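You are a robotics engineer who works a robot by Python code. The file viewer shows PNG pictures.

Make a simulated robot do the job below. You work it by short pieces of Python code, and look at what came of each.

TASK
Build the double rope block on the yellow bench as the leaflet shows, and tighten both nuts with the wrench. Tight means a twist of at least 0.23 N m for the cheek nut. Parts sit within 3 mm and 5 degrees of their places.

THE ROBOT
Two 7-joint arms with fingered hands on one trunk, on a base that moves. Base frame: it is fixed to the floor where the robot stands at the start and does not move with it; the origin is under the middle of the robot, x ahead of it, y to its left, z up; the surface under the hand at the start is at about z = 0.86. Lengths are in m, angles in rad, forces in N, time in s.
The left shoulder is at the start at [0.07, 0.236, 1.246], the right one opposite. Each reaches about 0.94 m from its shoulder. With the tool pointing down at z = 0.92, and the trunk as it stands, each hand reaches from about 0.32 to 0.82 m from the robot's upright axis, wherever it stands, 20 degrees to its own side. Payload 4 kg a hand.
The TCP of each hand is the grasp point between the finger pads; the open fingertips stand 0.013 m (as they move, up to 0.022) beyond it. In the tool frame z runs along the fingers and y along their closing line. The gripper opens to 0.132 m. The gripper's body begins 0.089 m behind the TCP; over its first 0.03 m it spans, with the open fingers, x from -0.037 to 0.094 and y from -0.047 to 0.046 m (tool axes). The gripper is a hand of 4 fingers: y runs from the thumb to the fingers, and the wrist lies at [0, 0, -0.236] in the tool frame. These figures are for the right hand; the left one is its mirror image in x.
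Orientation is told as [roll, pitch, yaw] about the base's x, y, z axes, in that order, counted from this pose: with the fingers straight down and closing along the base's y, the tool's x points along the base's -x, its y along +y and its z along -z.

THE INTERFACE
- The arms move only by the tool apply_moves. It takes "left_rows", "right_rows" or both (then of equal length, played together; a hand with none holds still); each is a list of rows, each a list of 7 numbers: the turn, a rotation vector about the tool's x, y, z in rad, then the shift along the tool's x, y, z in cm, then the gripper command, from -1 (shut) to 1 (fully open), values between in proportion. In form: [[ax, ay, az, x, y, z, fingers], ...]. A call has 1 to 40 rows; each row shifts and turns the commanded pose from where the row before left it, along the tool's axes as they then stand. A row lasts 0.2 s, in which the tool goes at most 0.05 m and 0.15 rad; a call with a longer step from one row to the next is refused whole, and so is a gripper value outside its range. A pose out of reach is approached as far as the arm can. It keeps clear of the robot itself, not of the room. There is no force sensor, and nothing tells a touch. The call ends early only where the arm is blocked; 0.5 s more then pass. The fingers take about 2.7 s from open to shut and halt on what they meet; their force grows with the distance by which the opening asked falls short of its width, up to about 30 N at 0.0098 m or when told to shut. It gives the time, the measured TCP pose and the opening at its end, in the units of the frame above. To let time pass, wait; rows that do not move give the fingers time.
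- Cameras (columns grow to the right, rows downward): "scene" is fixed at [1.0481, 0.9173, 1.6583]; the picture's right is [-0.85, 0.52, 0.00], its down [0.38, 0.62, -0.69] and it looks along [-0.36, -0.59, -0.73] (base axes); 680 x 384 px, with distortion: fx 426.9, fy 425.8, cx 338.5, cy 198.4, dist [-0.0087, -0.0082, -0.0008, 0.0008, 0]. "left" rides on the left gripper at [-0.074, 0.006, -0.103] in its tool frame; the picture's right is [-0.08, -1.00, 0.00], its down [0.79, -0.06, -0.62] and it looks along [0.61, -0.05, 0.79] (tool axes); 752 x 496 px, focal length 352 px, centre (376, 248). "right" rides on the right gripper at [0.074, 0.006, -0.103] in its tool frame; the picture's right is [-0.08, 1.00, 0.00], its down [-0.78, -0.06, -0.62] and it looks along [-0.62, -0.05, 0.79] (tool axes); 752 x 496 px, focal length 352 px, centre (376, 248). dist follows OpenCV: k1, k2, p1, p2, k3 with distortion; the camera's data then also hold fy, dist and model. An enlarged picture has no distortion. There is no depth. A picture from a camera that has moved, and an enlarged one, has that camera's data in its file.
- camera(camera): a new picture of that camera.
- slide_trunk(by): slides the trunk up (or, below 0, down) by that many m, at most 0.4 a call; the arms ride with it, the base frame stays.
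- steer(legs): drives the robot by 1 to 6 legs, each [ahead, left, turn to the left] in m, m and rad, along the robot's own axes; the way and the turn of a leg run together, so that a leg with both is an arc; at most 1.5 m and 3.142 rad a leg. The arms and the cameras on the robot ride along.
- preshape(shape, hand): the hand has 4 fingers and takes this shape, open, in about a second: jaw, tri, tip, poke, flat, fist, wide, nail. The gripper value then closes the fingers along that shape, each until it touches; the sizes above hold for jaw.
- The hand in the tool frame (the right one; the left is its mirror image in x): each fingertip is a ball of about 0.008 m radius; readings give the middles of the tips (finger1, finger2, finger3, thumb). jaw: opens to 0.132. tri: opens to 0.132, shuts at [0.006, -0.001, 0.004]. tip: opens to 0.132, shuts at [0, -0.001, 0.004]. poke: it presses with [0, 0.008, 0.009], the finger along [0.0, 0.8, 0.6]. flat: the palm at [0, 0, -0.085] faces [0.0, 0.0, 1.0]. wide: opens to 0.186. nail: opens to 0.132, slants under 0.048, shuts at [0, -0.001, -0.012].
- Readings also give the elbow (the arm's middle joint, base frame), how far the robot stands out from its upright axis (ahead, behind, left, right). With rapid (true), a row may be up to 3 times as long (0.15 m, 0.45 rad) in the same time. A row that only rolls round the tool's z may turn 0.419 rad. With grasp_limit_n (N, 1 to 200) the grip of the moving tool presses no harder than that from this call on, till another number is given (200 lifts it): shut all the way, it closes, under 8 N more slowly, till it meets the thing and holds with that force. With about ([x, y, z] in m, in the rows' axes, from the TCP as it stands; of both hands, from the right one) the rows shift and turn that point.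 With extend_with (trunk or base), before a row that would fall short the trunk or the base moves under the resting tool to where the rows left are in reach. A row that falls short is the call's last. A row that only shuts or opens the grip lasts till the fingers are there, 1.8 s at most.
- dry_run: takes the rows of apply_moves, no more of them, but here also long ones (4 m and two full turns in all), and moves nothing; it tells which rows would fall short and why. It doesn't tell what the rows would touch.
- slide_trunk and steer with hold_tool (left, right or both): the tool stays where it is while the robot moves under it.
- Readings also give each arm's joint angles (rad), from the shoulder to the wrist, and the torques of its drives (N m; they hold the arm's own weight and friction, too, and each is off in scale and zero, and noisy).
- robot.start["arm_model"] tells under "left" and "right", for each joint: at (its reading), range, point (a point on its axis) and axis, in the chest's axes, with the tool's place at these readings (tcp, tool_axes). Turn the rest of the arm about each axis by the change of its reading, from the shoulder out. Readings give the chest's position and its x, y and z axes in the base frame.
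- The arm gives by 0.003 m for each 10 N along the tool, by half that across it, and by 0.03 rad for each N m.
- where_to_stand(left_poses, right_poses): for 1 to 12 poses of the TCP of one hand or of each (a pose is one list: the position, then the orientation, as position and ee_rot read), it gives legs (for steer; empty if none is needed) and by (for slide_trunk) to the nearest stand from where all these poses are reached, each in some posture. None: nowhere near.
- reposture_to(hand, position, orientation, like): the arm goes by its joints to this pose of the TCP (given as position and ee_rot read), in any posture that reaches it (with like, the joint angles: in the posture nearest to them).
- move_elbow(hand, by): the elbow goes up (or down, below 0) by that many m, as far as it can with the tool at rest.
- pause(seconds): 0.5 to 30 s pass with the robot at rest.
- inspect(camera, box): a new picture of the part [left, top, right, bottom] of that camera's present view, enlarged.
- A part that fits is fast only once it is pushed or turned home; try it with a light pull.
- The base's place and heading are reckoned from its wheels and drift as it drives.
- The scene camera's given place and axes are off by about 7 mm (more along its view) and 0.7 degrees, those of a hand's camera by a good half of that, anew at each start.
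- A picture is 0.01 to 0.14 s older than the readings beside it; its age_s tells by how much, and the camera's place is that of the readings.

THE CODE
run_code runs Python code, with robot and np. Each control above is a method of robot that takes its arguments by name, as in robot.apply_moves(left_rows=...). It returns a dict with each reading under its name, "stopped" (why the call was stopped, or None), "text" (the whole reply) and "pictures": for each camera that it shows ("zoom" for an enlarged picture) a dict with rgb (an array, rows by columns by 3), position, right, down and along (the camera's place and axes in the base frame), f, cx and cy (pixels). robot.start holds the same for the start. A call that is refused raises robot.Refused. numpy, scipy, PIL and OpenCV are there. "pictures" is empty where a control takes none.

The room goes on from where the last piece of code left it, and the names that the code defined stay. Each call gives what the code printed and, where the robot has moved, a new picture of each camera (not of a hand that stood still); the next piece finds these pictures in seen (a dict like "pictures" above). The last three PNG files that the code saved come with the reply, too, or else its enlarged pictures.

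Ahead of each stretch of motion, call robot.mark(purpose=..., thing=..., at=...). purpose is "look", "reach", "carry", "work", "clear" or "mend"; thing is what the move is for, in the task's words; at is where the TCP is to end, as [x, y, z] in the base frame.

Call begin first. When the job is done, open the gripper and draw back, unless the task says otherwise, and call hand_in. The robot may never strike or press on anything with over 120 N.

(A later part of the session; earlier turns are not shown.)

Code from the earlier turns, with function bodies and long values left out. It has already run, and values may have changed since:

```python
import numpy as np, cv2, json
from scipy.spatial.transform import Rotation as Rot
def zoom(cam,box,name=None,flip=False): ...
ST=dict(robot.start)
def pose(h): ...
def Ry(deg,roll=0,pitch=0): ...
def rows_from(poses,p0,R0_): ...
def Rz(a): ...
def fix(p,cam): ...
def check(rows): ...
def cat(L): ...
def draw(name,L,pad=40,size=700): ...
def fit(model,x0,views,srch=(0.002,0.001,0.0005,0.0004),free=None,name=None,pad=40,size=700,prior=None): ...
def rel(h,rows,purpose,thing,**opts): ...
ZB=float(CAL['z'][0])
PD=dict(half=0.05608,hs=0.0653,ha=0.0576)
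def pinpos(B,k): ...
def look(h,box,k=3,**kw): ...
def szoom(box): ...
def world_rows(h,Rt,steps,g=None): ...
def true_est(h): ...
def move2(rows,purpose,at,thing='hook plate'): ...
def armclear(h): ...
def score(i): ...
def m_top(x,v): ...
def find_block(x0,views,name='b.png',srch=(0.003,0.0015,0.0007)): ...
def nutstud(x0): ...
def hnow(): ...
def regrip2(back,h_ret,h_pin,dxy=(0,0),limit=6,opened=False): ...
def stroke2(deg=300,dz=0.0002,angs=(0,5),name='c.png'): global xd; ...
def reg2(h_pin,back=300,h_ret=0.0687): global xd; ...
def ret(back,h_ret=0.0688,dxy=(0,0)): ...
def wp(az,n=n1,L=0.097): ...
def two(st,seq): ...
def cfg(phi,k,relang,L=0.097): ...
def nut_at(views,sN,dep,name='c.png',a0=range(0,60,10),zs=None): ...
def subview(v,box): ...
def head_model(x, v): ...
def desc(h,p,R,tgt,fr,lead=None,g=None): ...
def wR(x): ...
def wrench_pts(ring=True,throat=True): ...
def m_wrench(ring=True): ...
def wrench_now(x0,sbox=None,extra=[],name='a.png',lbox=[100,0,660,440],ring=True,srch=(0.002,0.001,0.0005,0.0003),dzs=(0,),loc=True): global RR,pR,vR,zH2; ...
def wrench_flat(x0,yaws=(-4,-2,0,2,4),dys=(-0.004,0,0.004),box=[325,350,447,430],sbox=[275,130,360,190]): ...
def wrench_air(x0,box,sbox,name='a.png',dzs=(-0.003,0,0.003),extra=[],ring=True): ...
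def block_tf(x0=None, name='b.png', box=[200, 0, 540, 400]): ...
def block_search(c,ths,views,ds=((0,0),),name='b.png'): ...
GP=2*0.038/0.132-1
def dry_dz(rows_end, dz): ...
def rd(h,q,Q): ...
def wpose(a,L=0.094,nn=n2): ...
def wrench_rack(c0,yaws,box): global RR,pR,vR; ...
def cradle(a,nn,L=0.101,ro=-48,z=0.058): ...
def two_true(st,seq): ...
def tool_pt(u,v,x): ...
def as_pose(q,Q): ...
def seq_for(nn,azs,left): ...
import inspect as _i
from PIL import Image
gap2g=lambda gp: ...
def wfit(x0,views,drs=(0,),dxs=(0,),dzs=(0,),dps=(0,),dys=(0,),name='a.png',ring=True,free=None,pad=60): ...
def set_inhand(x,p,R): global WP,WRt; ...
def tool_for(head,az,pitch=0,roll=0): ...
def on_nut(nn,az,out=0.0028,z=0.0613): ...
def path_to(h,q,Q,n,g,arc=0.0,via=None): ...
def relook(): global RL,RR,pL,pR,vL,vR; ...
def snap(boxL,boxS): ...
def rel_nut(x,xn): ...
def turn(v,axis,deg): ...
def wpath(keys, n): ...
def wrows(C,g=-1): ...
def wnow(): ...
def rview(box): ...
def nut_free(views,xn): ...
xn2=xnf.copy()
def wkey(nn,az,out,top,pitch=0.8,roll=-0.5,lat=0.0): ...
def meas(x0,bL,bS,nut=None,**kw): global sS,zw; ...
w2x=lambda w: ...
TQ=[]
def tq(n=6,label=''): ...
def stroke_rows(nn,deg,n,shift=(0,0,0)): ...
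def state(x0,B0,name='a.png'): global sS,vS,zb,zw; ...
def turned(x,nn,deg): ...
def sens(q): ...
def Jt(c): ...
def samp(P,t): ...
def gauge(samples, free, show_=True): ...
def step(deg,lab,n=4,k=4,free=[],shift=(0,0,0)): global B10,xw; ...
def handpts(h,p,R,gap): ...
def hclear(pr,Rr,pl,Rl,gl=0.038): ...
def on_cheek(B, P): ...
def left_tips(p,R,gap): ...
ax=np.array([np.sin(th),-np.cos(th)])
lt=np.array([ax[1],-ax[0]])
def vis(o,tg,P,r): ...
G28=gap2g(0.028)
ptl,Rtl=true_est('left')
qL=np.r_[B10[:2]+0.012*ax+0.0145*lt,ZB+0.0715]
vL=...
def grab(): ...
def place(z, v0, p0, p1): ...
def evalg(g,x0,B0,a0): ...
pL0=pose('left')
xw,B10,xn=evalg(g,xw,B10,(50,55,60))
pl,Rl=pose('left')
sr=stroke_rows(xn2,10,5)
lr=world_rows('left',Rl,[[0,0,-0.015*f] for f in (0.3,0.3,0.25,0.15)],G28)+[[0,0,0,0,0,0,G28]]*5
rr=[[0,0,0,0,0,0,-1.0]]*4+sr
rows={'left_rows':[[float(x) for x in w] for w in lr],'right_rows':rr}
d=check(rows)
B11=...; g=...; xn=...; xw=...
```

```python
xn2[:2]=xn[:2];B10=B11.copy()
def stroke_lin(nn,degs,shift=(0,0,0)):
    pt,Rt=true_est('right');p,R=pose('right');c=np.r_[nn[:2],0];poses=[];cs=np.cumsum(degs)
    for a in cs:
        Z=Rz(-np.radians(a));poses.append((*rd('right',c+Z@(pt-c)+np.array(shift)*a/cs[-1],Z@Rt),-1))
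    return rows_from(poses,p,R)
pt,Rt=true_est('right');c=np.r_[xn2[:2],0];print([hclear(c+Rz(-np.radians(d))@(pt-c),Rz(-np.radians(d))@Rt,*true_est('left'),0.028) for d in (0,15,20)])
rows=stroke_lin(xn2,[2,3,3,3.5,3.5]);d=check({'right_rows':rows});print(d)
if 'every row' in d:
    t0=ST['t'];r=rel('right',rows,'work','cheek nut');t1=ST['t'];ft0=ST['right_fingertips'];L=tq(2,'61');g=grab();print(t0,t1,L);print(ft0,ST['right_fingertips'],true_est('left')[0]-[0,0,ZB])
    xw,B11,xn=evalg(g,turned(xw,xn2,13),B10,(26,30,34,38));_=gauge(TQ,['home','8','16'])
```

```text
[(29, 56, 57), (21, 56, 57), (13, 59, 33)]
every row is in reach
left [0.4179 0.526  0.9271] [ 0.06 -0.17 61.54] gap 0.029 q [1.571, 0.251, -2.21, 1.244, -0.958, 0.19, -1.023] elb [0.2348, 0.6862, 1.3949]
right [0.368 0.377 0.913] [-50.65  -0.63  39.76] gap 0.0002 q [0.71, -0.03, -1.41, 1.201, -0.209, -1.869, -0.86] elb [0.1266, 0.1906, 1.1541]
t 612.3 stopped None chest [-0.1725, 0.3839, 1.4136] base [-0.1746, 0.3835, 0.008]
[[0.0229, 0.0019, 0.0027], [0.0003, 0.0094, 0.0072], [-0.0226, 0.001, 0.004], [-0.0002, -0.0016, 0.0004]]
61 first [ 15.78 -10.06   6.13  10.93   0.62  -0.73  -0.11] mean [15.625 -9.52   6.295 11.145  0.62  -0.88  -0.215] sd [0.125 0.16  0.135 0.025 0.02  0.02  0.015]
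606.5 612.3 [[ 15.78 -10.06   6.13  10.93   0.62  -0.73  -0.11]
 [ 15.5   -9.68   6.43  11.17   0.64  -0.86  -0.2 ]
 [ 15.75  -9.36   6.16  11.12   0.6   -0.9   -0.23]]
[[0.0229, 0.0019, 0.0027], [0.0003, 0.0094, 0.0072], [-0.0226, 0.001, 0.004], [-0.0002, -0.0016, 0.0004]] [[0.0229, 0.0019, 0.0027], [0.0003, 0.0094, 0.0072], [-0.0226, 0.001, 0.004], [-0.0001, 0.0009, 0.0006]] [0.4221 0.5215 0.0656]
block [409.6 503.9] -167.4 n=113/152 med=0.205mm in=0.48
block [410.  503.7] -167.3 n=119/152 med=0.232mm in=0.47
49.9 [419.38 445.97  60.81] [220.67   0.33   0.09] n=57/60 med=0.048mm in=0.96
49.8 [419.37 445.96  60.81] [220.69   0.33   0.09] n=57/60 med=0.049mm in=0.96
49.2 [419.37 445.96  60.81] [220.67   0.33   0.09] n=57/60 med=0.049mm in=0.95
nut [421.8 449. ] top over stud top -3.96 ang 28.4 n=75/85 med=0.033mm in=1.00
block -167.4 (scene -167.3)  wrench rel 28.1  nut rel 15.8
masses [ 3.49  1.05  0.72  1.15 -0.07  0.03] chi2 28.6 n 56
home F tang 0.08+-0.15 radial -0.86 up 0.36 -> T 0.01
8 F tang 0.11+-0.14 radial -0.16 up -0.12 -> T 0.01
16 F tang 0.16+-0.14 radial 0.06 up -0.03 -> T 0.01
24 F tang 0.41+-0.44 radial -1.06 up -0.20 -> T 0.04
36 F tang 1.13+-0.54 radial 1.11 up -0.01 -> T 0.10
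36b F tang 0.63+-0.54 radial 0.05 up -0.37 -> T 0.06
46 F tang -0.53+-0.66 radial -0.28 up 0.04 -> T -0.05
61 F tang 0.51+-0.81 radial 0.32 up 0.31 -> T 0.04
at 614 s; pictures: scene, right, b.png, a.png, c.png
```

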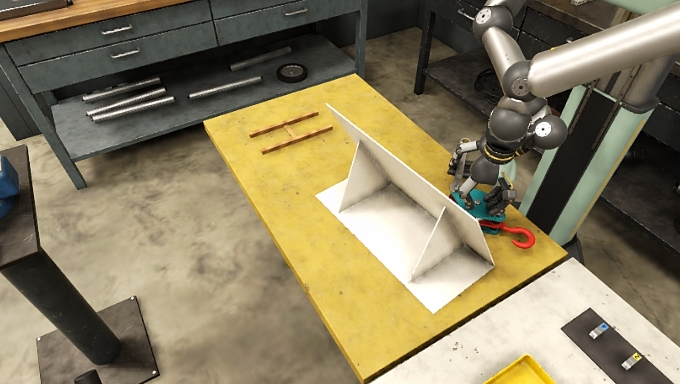

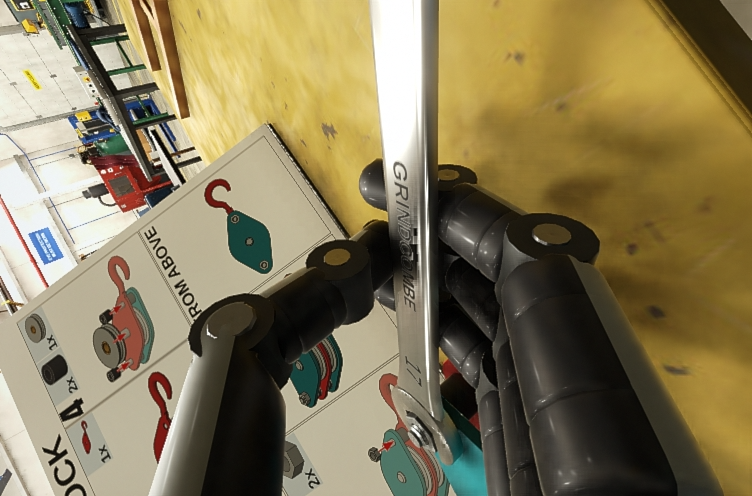

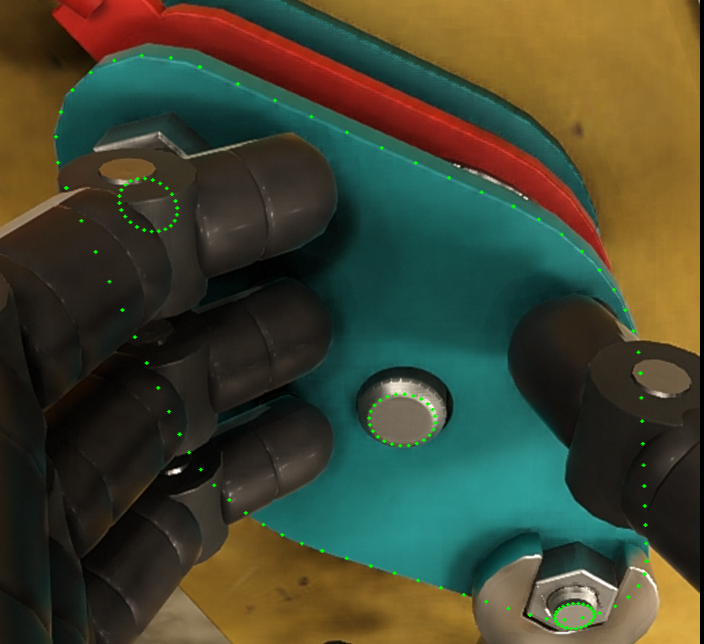

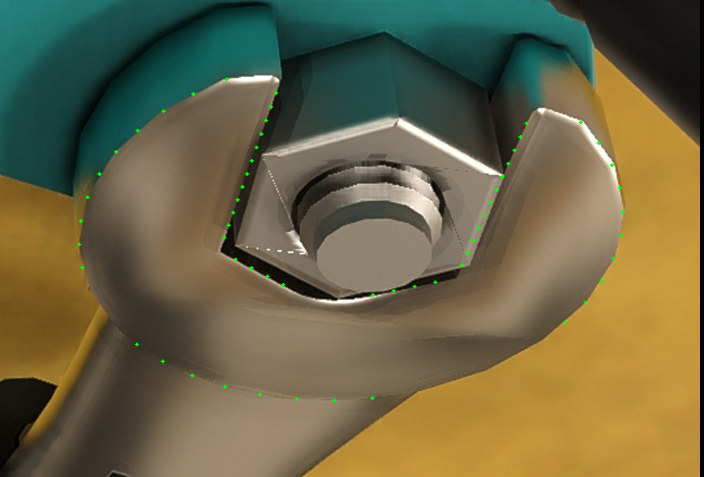

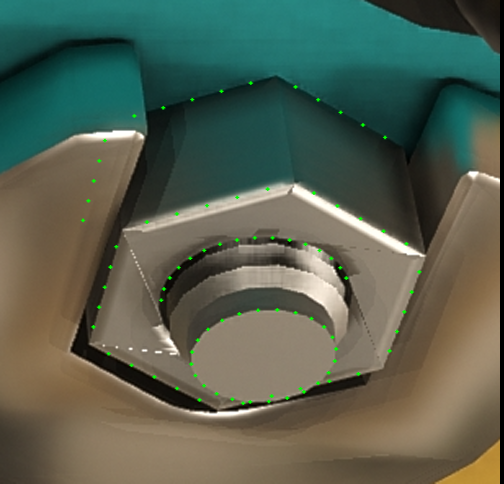

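```python
xn2[:2]=xn[:2];B10=B11.copy()
pl,Rl=pose('left')
sr=stroke_lin(xn2,[1,1.5,1.5])
lr=world_rows('left',Rl,[[0,0,0.0155*f] for f in (0.4,0.4,0.2)],G28)+[[0,0,0,0,0,0,G28]]*4
rr=[[0,0,0,0,0,0,-1.0]]*4+sr
rows={'left_rows':[[float(x) for x in w] for w in lr],'right_rows':rr}
d=check(rows);print(d)
def endp(h,rr):
    pe=pose(h)
    for w in rr: pe=(pe[0]+pe[1]@np.array(w[3:6])/100,pe[1]@Rot.from_rotvec(w[:3]).as_matrix())
    return pe[0]
if 'every row' in d:
    move2(rows,'work',endp('right',rr),'cheek nut');L=tq(4,'65');g=grab();print(ST['right_fingertips'],true_est('left')[0]-[0,0,ZB])
    xw,B11,xn=evalg(g,turned(xw,xn2,3),B10,(22,26,30));_=gauge(TQ,['home','8','16']);print(PD)
```

```text
every row is in reach
left [0.4159 0.5271 0.9326] [ 0.17  0.11 61.65] gap 0.0282 q [1.585, 0.269, -2.203, 1.274, -0.969, 0.185, -1.014] elb [0.2353, 0.6914, 1.4008]
right [0.3637 0.3811 0.9139] [-50.59  -0.69  35.47] gap 0.0002 q [0.703, -0.072, -1.391, 1.147, -0.185, -1.904, -0.84] elb [0.1217, 0.2071, 1.1523]
t 619.7 stopped None chest [-0.1692, 0.3836, 1.4117] base [-0.1746, 0.3834, 0.008]
65 first [ 15.04 -10.28   5.55  11.18   0.53  -0.59  -0.28] mean [ 15.54  -10.783   6.075  10.905   0.59   -0.54   -0.162] sd [0.126 0.405 0.162 0.21  0.03  0.056 0.024]
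[[0.0228, 0.0016, 0.0046], [0.0, 0.0082, 0.006], [-0.0226, 0.001, 0.004], [0.0005, -0.0013, 0.0018]] [0.4201 0.5226 0.0709]
block [408.  503.5] -168.2 n=114/152 med=0.194mm in=0.51
block [409.3 503.8] -168.1 n=116/152 med=0.172mm in=0.54
48.8 [416.96 445.54  60.81] [218.43   0.33   0.09] n=58/60 med=0.051mm in=0.93
48.6 [416.95 445.54  60.81] [218.41   0.33   0.09] n=58/60 med=0.053mm in=0.93
48.5 [416.95 445.54  60.81] [218.45   0.33   0.09] n=58/60 med=0.054mm in=0.93
nut [419.3 448.5] top over stud top -3.95 ang 25.8 n=72/85 med=0.023mm in=0.99
block -168.2 (scene -168.1)  wrench rel 26.6  nut rel 13.9
masses [ 3.8   0.98  0.66  1.17 -0.04  0.  ] chi2 33.4 n 63
home F tang 0.08+-0.15 radial -0.78 up 0.32 -> T 0.01
8 F tang 0.11+-0.14 radial -0.10 up -0.16 -> T 0.01
16 F tang 0.17+-0.14 radial 0.09 up -0.05 -> T 0.02
24 F tang 0.48+-0.43 radial -1.04 up -0.15 -> T 0.04
36 F tang 1.19+-0.51 radial 1.09 up 0.10 -> T 0.10
36b F tang 0.69+-0.51 radial 0.03 up -0.27 -> T 0.06
46 F tang -0.51+-0.62 radial -0.33 up 0.15 -> T -0.04
61 F tang 0.48+-0.76 radial 0.23 up 0.44 -> T 0.04
65 F tang 0.60+-0.79 radial -0.81 up -0.40 -> T 0.05
{'half': 0.05608, 'hs': 0.0653, 'ha': 0.0576}
at 622 s; pictures: scene, right, left, b.png, a.png, c.png
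```

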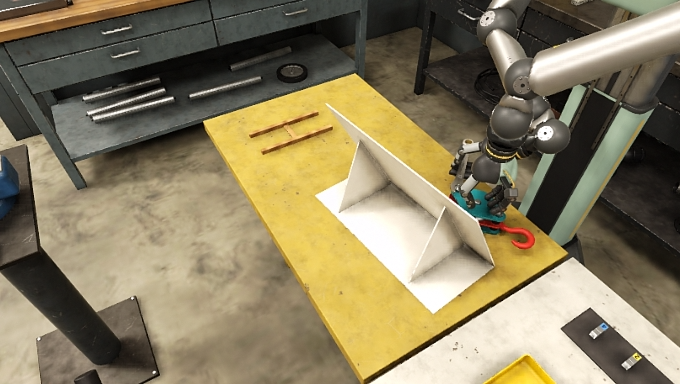

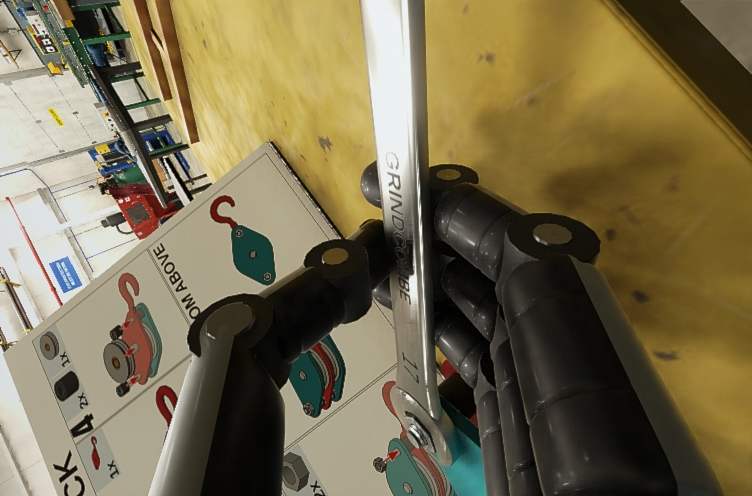

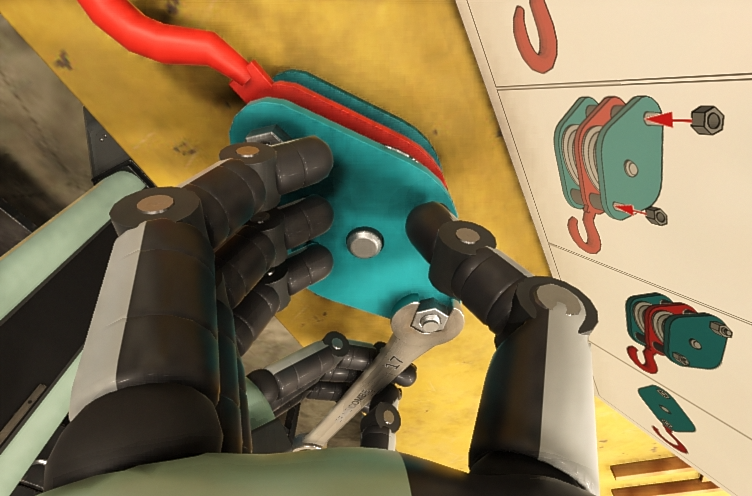

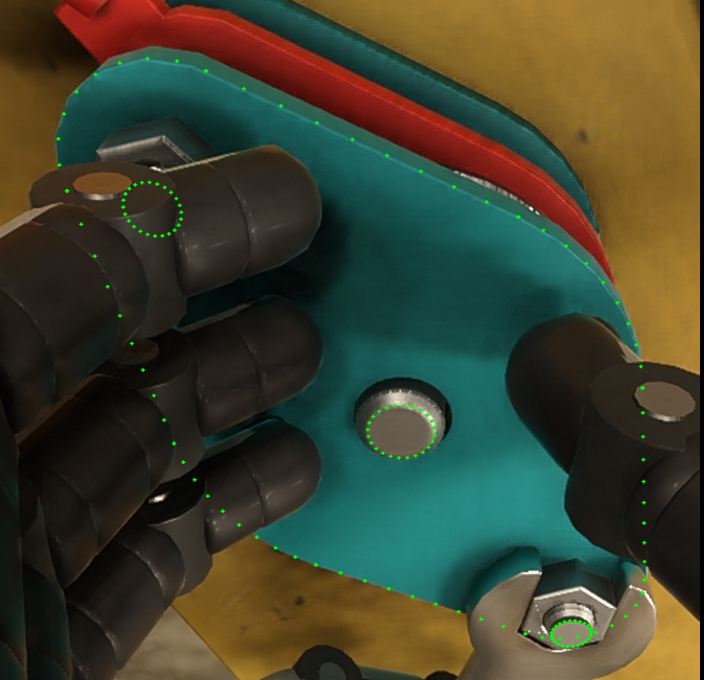

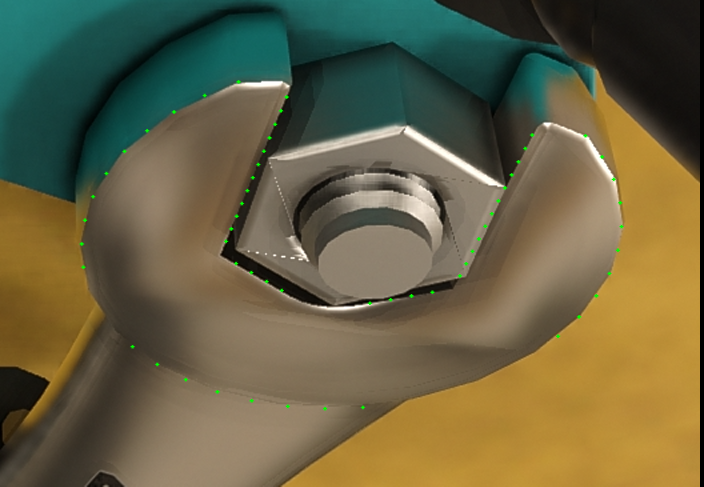

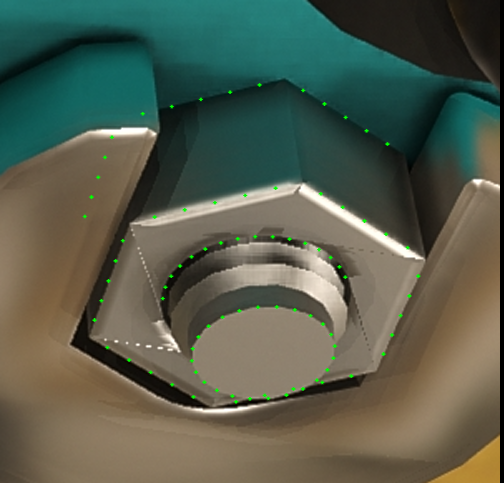

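```python
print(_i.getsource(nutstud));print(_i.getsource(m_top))
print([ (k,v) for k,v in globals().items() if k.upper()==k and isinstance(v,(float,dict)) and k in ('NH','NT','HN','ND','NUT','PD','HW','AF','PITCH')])
z1=place(fix(zoom('left',[405,290,460,335]),'left'),vL,pL0,pose('left'));Image.fromarray(z1['rgb']).save('/tmp/l.png')
z2=zoom('right',[385,400,455,460]);Image.fromarray(z2['rgb']).save('/tmp/r.png')
```

```text
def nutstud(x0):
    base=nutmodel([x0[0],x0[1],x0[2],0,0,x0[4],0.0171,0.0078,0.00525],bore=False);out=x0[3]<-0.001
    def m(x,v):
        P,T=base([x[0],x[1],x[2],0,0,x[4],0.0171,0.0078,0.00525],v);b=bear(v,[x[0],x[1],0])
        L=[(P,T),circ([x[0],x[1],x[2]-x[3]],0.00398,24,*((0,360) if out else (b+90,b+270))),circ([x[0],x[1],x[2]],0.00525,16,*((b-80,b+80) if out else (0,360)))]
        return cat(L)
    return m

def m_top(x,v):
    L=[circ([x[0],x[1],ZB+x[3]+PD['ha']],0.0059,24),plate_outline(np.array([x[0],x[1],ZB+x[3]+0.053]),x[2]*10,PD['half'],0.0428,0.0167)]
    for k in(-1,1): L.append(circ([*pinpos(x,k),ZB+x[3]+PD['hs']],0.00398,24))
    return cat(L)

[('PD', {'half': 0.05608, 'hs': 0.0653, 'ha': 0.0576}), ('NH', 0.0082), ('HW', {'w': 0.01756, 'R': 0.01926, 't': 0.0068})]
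at 622 s; pictures: l.png, r.png
```

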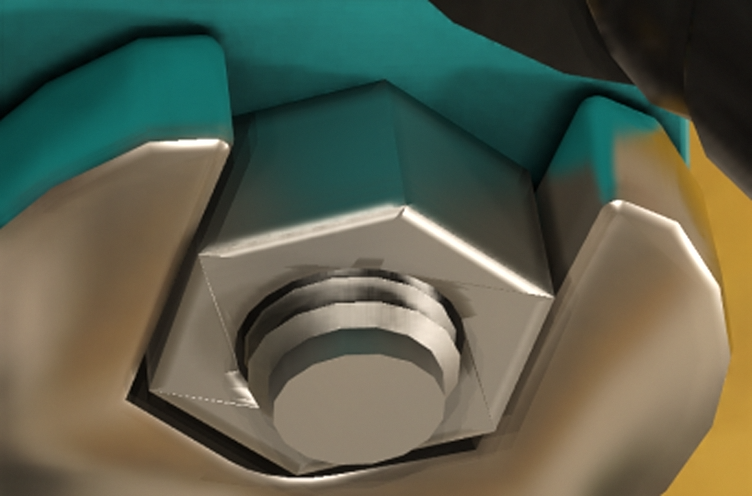

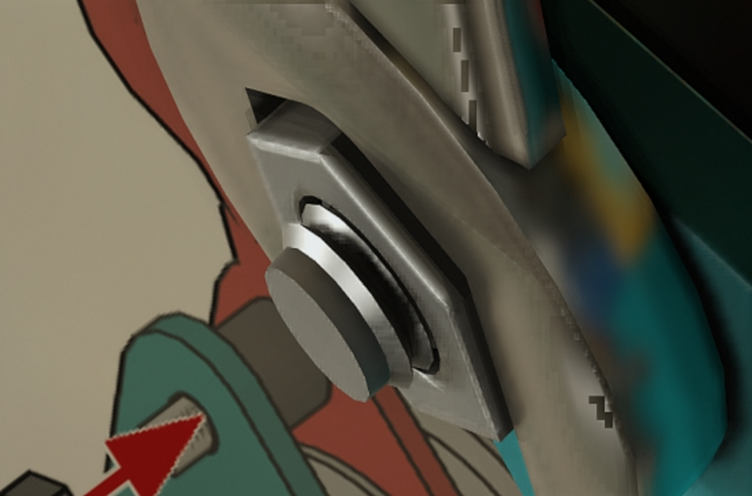

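```python
B10=B11.copy()
Bs=find_block(B10,[g['vS']],name=None,srch=(0.001,0.0005));off=Bs[:2]-B10[:2];print('scene minus left view',off*1000)
xn2=xn.copy();xn2[:2]+=off*0.7;xw[:2]+=off*0.7;B10[:2]+=off*0.7
pt,Rt=true_est('right');xx=xw.copy()
e=Rot.from_matrix(Rt@WRt).as_euler('ZYX');xx[4]=e[1]/10;xx[5]=e[2]/10;print(np.degrees(e),wnow())
set_inhand(xx,pt,Rt);w0=wnow();print(w0)
a0=np.degrees(xn2[4]*10)%60+195;AZ=a0+60;print(a0,AZ)
K=[wkey(xn2,w0[3]+1.2,0.0045,0.0610),wkey(xn2,a0-0.3,0.009,0.0613),wkey(xn2,a0,0.015,0.0616),wkey(xn2,a0,0.021,0.062),wkey(xn2,a0+1.5,0.0255,0.0622)]
for f in np.linspace(0,1,11)[1:]:
    s=0.6*f*f*(3-2*f)+0.4*(1-(1-f)**2)
    K.append(wkey(xn2,a0+1.5+(AZ-a0-1.5)*s,0.0255+0.002*np.sin(np.pi*f)-0.0015*f**3,0.0622))
rows=wrows(np.array(K));d=check({'right_rows':rows});print(d,np.round([np.linalg.norm(w[3:6]) for w in rows],2))
if 'every row' in d:
    r=rel('right',rows,'work','cheek nut');print(wnow())
    r=robot.camera(camera='left');Image.fromarray(r['pictures']['left']['rgb']).save('/tmp/l.png')
    sS=szoom([425,168,480,205]);Image.fromarray(sS['rgb']).save('/tmp/s.png')
```

```text
block [409.2 503.7] -168.2 n=118/152 med=0.163mm in=0.55
scene minus left view [1.2714 0.2376]
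[-141.5563    0.5642   -0.6808] [  0.4235   0.4503   0.9226 218.4437   0.5642  -0.6808]
head top in tool [-81.9  10.7 -25.4]
[  0.4178   0.4457   0.9223 218.433    0.5642  -0.6808]
220.78140752467823 280.78140752467823
every row is in reach [0.22 0.47 0.6  0.6  0.53 1.06 1.3  1.46 1.54 1.53 1.44 1.26 1.   0.66 0.26]
left [0.4161 0.5268 0.9324] [ 0.17  0.11 61.65] gap 0.0282 q [1.585, 0.269, -2.203, 1.276, -0.967, 0.185, -1.012] elb [0.2353, 0.6914, 1.4008]
right [0.4639 0.3538 0.9149] [-50.99  -0.86  98.15] gap 0.0002 q [1.246, 0.354, -2.107, 1.555, -0.14, -0.97, -1.016] elb [0.2103, 0.0549, 1.2919]
t 625.2 stopped None chest [-0.1696, 0.3837, 1.4141] base [-0.1746, 0.3835, 0.008]
[[0.023, 0.0026, 0.004], [0.0, 0.0082, 0.006], [-0.0235, 0.0012, 0.004], [0.0, -0.0012, -0.0005]]
[  0.4293   0.4262   0.9239 280.8851   0.7731  -0.3244]
at 625 s; pictures: scene, right, l.png, s.png
```

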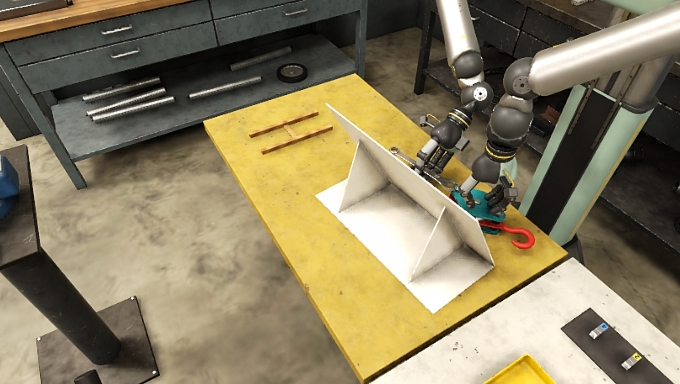

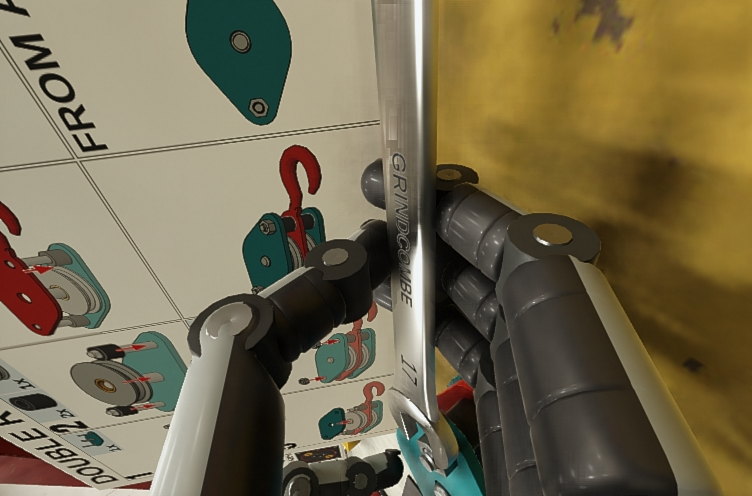

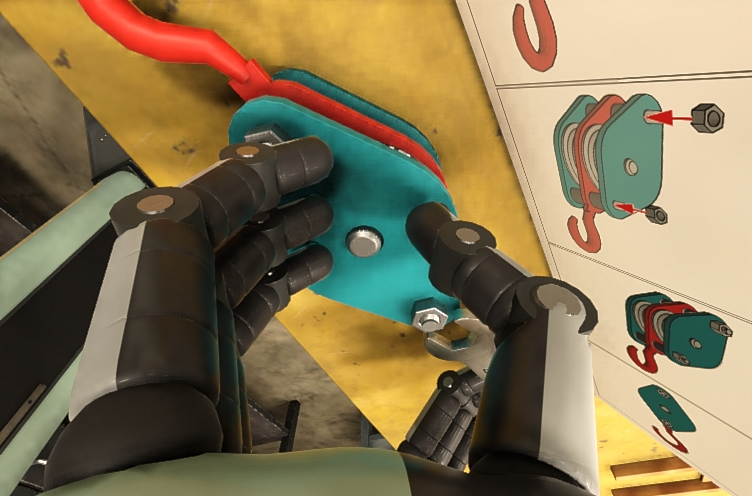

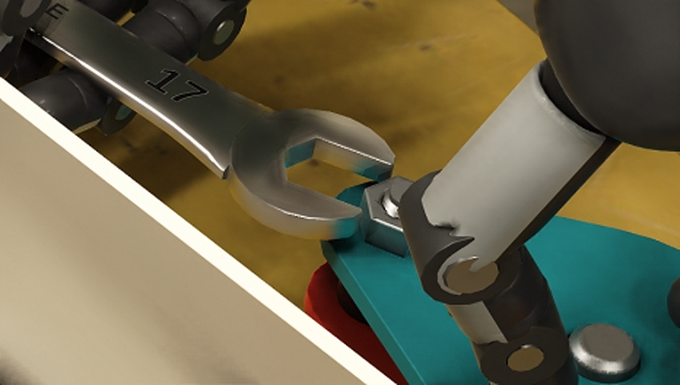

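```python
def lview(box,shift=(0,0)):
    z=place(fix(zoom('left',box),'left'),vL,pL0,pose('left'));z['position']=z['position']+np.r_[shift,0];return z
zb=lview([205,70,505,345]);vS=szoom([440,170,520,235])
Bl=find_block(B10,[zb],name=None,srch=(0.002,0.001,0.0005));Bs=find_block(B10,[vS],name=None,srch=(0.002,0.001,0.0005));off=Bs[:2]-Bl[:2];B10=Bs.copy()
zn=lview([400,288,460,340],off);zw=lview([410,300,510,385],off);sS=szoom([432,172,478,202])
xn=nut_at([zn],pinpos(B10,1),-0.0039,a0=(22,26,30))
x=wfit(w2x(wnow()),[zw,sS],ring=False,pad=60,dxs=(-0.0015,0,0.0015),dzs=(-0.001,0.001));rel_nut(x,xn)
```

```text
block [408.2 503.6] -168.8 n=92/152 med=0.151mm in=0.57
block [409.3 503.7] -168.0 n=113/152 med=0.159mm in=0.56
nut [420.5 448.6] top over stud top -3.73 ang 25.7 n=83/85 med=0.022mm in=0.95
76.9 [431.2  429.08  64.32] [279.81   2.55   0.21] n=112/120 med=0.049mm in=0.73
75.4 [431.19 429.    64.26] [279.77   2.53   0.21] n=110/120 med=0.049mm in=0.73
75.2 [431.09 428.55  63.92] [279.87   2.26   0.14] n=110/120 med=0.073mm in=0.75
out 22.2 lateral(ccw side +) 1.5 top 64.3 az 279.8 nut-az 0.9 pitch 2.6 roll 0.2
at 625 s; pictures: c.png, a.png
```

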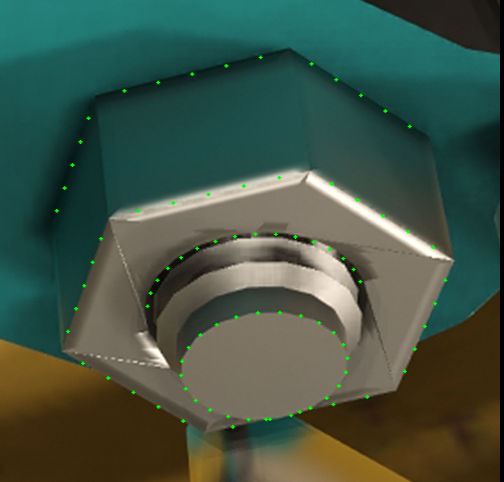

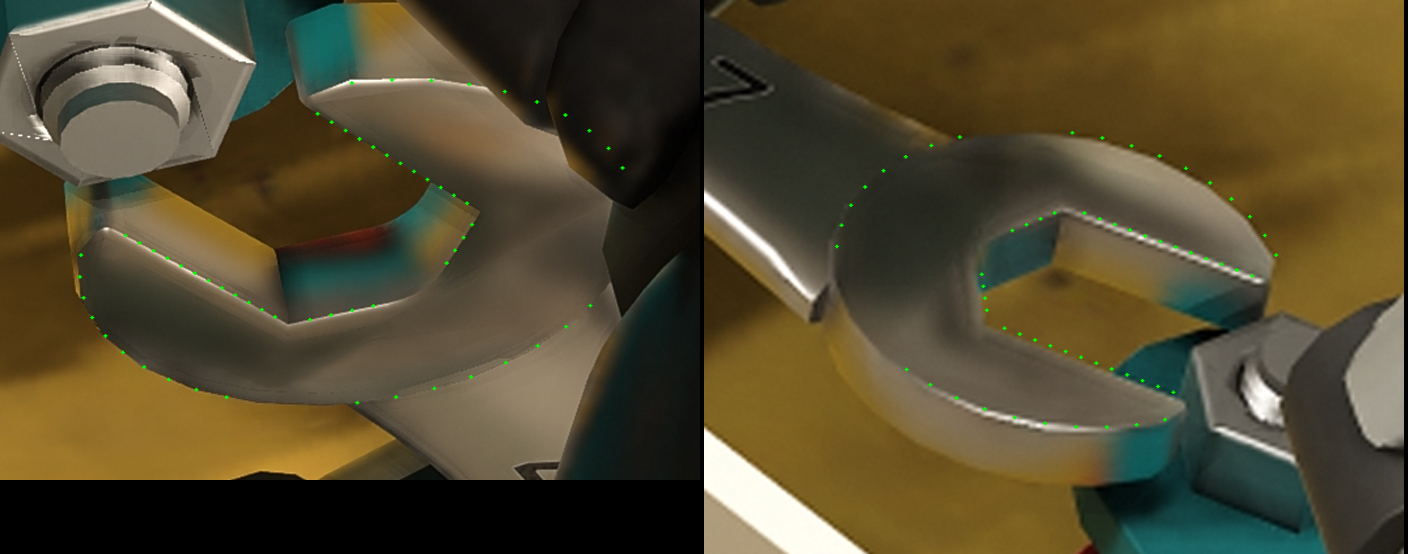

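```python
def tie(view,xn,name='c.png',rng=(-0.002,0,0.002)):
    # shift a view sideways (perpendicular to its sight line) so that it sees the nut at xn
    def wrap(x0):
        m=nutstud([x0[0],x0[1],x0[2]+x0[3],x0[3],x0[4]]);return lambda x,v:m([x[0],x[1],x[2]+x[3],x[3],x[4]],v)
    d=xn[:3]-view['position'];d/=np.linalg.norm(d);e1=np.cross(d,[0,0,1]);e1/=np.linalg.norm(e1);e2=np.cross(e1,d);W_=wrap(xn)
    mod=lambda y,v:W_(np.r_[xn[:3]+y[0]*e1+y[1]*e2,xn[3:]],v);best=[]
    for a in rng:
        for b in rng:
            y,i=fit(mod,np.array([a,b]),[view],srch=(0.001,0.0005,0.00025));best.append((score(i),y,i))
    _,y,i=max(best,key=lambda a:a[0]);print('tie',np.round(y*1000,2),i)
    if name: draw(name,[(view,mod(y,view)[0])],60,500)
    return -(y[0]*e1+y[1]*e2)
zz=rview([370,380,490,490]);xn[3]=-0.0039
sh=tie(zz,xn);zz['position']=zz['position']+sh
x=wfit(w2x(wnow()),[zw,sS,zz],ring=False,pad=60,dxs=(-0.0015,0,0.0015),dzs=(-0.001,0.001),name='/tmp/x.png');rel_nut(x,xn)
draw('a.png',[(v,m_wrench(False)(x,v)[0]) for v in (zw,sS,zz)],40,450)
x2=wfit(x,[zw,zz],ring=False,pad=60,name='/tmp/x.png');rel_nut(x2,xn)
```

```text
tie [-1.38 -0.74] n=69/85 med=0.081mm in=0.84
132.9 [431.06 428.62  63.94] [279.94   2.23   0.39] n=170/180 med=0.048mm in=0.81
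132.7 [431.06 428.61  63.94] [279.93   2.23   0.4 ] n=170/180 med=0.050mm in=0.81
100.2 [429.08 427.23  61.25] [281.24   0.95   0.91] n=127/180 med=0.090mm in=0.86
out 22.6 lateral(ccw side +) 1.1 top 63.9 az 279.9 nut-az 0.8 pitch 2.2 roll 0.4
109.8 [431.06 428.63  63.94] [279.99   2.21   0.39] n=116/120 med=0.027mm in=0.97
out 22.5 lateral(ccw side +) 1.1 top 63.9 az 280.0 nut-az 0.7 pitch 2.2 roll 0.4
at 625 s; pictures: c.png, a.png, x.png
```

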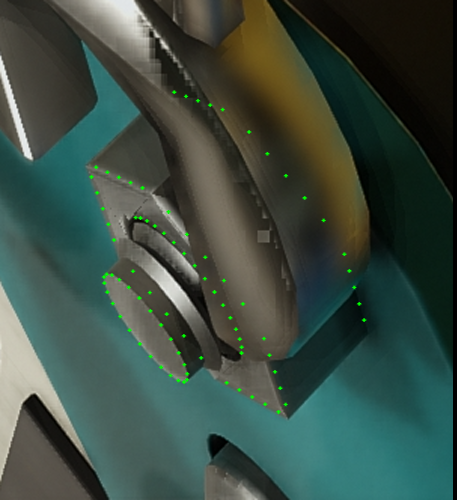

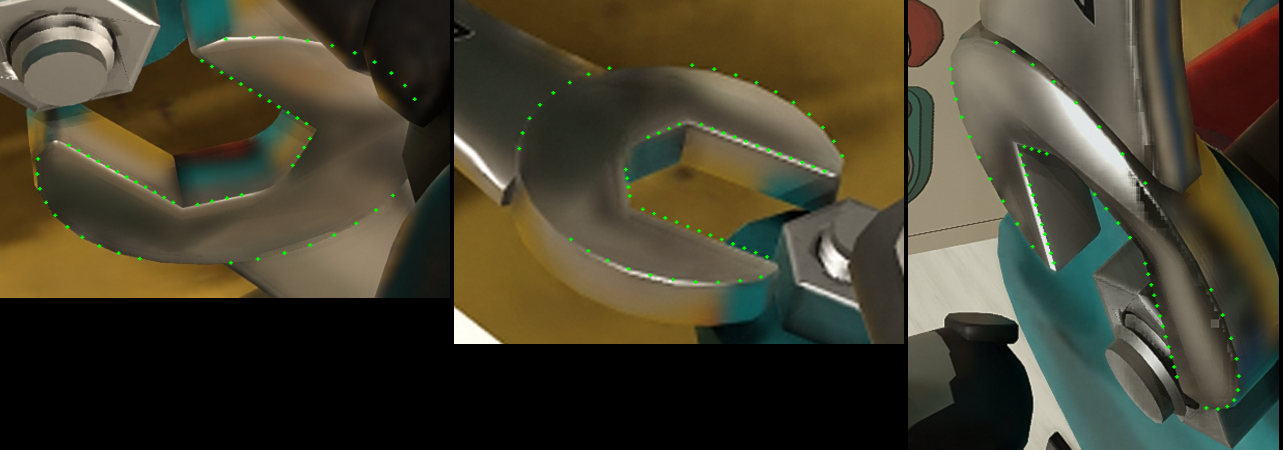

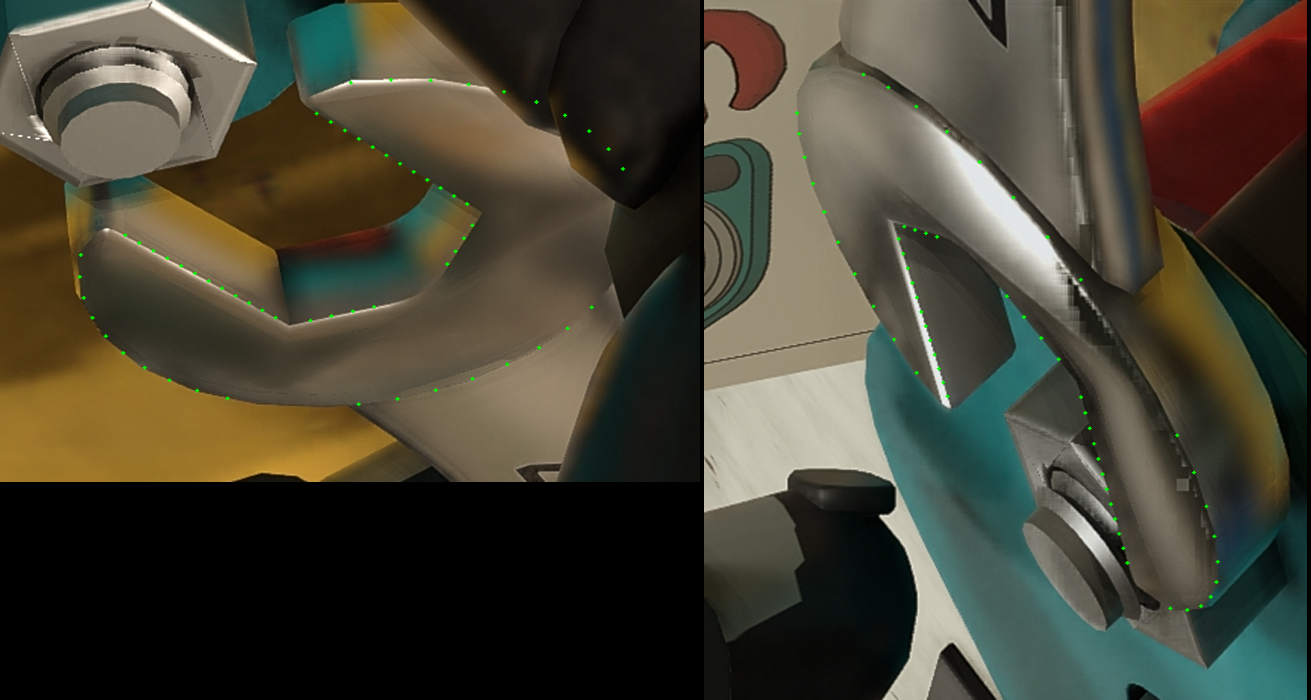

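```python
xn2=xn.copy();xw=x2.copy();set_inhand(xw,*true_est('right'));AZ=280.7
C=np.array([wkey(xn2,AZ,o,tp,pitch=1.0) for o,tp in [(0.0224,0.0622),(0.0215,0.0618),(0.0195,0.0617),(0.0168,0.0616),(0.013,0.0615),(0.0085,0.0614),(0.005,0.0613),(0.0033,0.0612)]])
rows=wrows(C);d=check({'right_rows':rows});print(d)
if 'every row' in d:
    r=rel('right',rows,'work','cheek nut');print(wnow())
    zw=lview([385,275,495,365],off);zz=rview([370,380,490,490]);zz['position']=zz['position']+tie(zz,xn2,name=None)
    x=wfit(w2x(wkey(xn2,AZ,0.0035,0.0612)),[zw,zz],ring=False,pad=60,dys=(0,0.002,0.02));rel_nut(x,xn2)
```

```text
head top in tool [-84.1   8.1 -24.8]
every row is in reach
left [0.4161 0.5268 0.9324] [ 0.17  0.11 61.65] gap 0.0282 q [1.585, 0.269, -2.203, 1.274, -0.967, 0.185, -1.012] elb [0.2353, 0.6914, 1.4008]
right [0.4569 0.3723 0.9122] [-50.02   0.29  98.72] gap 0.0002 q [1.223, 0.323, -2.063, 1.548, -0.209, -0.997, -1.007] elb [0.2101, 0.0685, 1.2821]
t 627.0 stopped None chest [-0.1696, 0.3838, 1.4141] base [-0.1746, 0.3835, 0.008]
[[0.023, 0.0026, 0.004], [0.0, 0.0082, 0.006], [-0.0235, 0.0012, 0.004], [0.0, -0.0012, -0.0005]]
[  0.4236   0.4471   0.9214 280.5382   1.1088  -0.6319]
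tie [-0.65 -0.28] n=73/85 med=0.043mm in=0.86
90.6 [421.96 445.66  61.21] [280.67   0.41  -0.39] n=106/120 med=0.059mm in=0.91
89.3 [421.96 445.64  61.2 ] [280.59   0.4   -0.35] n=106/120 med=0.061mm in=0.90
28.2 [426.27 426.58  61.9 ] [286.93  -2.02   3.33] n=58/120 med=0.136mm in=0.72
out 3.3 lateral(ccw side +) 0.0 top 61.2 az 280.7 nut-az 0.0 pitch 0.4 roll -0.4
at 627 s; pictures: scene, right, a.png
```

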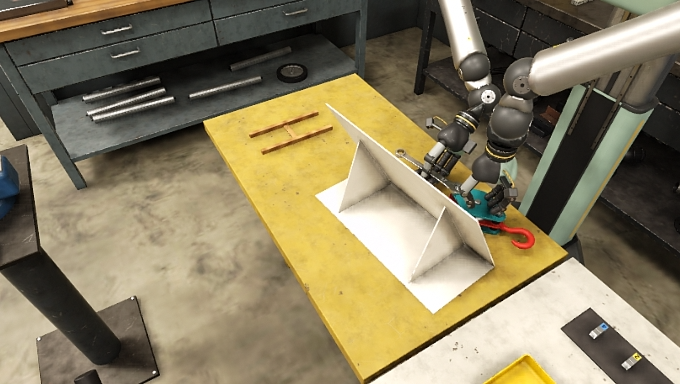

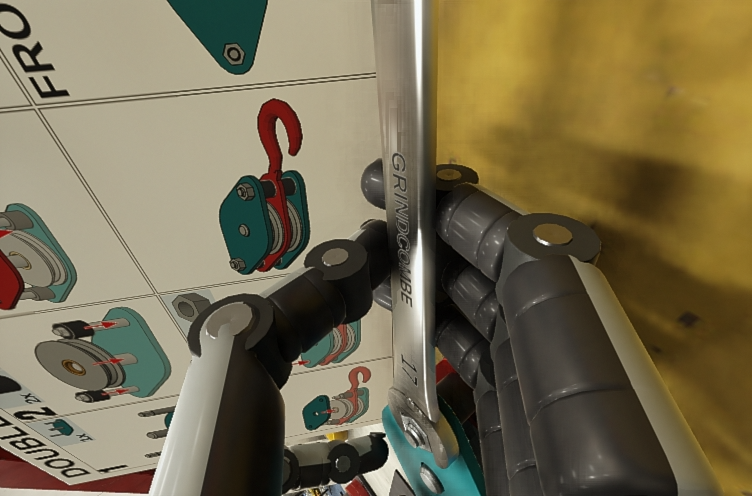

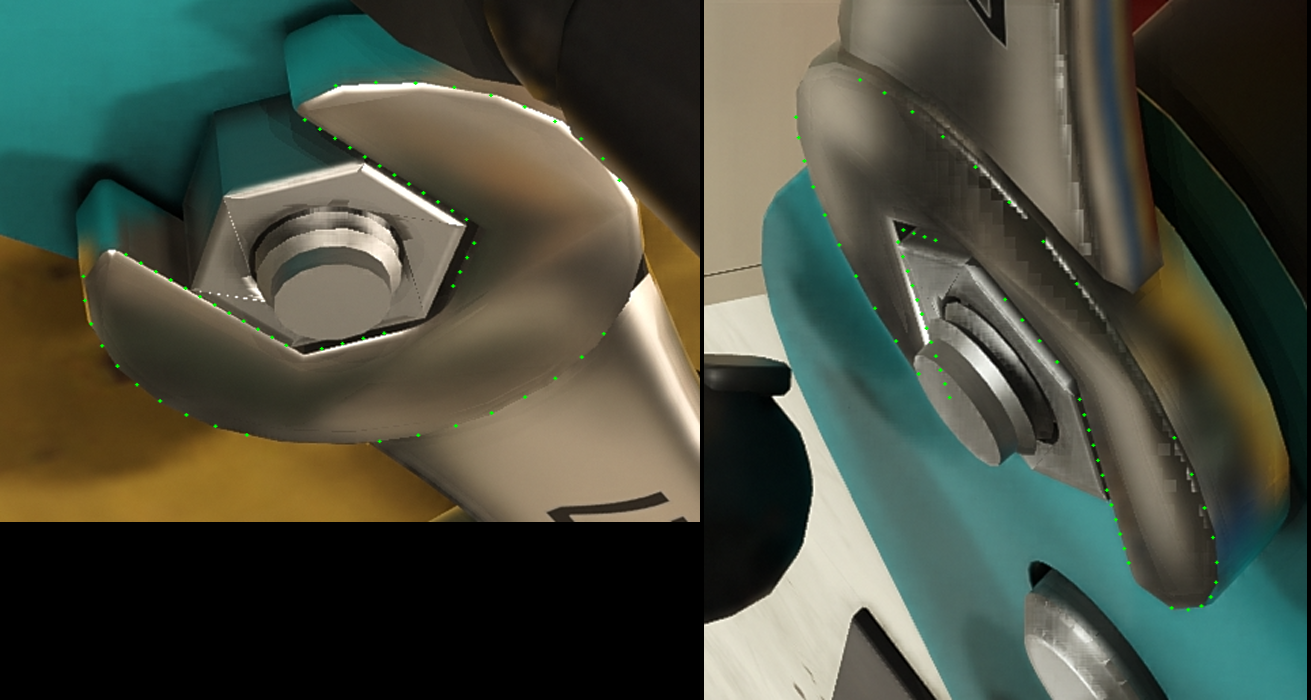

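```python
xw=x.copy();TQ1=list(TQ)
rows=stroke_rows(xn2,9,4);d=check({'right_rows':rows});print(d)
if 'every row' in d:
    r=rel('right',rows,'work','cheek nut');L=tq(6,'B9');g=grab()
    xw,B11,xn=evalg(g,turned(xw,xn2,6),B10,(18,22,26));_=gauge(TQ,['home','8','16'])
```

```text
every row is in reach
left [0.4162 0.5269 0.9323] [ 0.17  0.11 61.65] gap 0.0282 q [1.585, 0.269, -2.203, 1.276, -0.967, 0.185, -1.012] elb [0.2353, 0.6914, 1.4008]
right [0.4443 0.3664 0.9124] [-49.79   0.29  89.9 ] gap 0.0002 q [1.122, 0.314, -1.915, 1.546, -0.337, -1.157, -0.929] elb [0.1983, 0.0726, 1.2558]
t 628.2 stopped None chest [-0.1693, 0.3839, 1.4141] base [-0.1746, 0.3835, 0.008]
[[0.023, 0.0026, 0.004], [0.0, 0.0069, 0.006], [-0.0235, 0.0012, 0.004], [0.0003, -0.0022, 0.0005]]
B9 first [18.8  -3.89  8.55  8.28  1.14 -0.42 -0.16] mean [18.388 -3.425  9.02   8.367  1.138 -0.458 -0.18 ] sd [0.266 0.125 0.234 0.305 0.036 0.034 0.054]
block [406.1 503. ] -170.7 n=111/152 med=0.246mm in=0.43
block [407.4 503.3] -170.8 n=114/152 med=0.196mm in=0.51
45.0 [416.48 444.6   61.21] [276.04   0.41  -0.39] n=50/60 med=0.030mm in=0.96
45.0 [416.48 444.6   61.21] [276.03   0.41  -0.39] n=50/60 med=0.030mm in=0.96
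44.7 [416.48 444.6   61.21] [276.03   0.41  -0.39] n=51/60 med=0.032mm in=0.94
nut [415.2 447.6] top over stud top -3.89 ang 22.8 n=75/85 med=0.030mm in=0.89
block -170.7 (scene -170.8)  wrench rel 86.7  nut rel 13.5
masses [ 3.88  0.96  0.65  1.18 -0.03 -0.  ] chi2 35.0 n 70
home F tang 0.08+-0.15 radial -0.68 up 0.30 -> T 0.01
8 F tang 0.12+-0.14 radial -0.00 up -0.18 -> T 0.01
16 F tang 0.17+-0.14 radial 0.18 up -0.06 -> T 0.02
24 F tang 0.49+-0.42 radial -0.95 up -0.14 -> T 0.04
36 F tang 1.18+-0.50 radial 1.17 up 0.11 -> T 0.10
36b F tang 0.68+-0.50 radial 0.11 up -0.26 -> T 0.06
46 F tang -0.54+-0.61 radial -0.26 up 0.16 -> T -0.05
61 F tang 0.41+-0.74 radial 0.28 up 0.45 -> T 0.04
65 F tang 0.52+-0.76 radial -0.77 up -0.38 -> T 0.05
B9 F tang 1.34+-0.39 radial -0.86 up -0.02 -> T 0.12
at 631 s; pictures: scene, right, b.png, a.png, c.png
```

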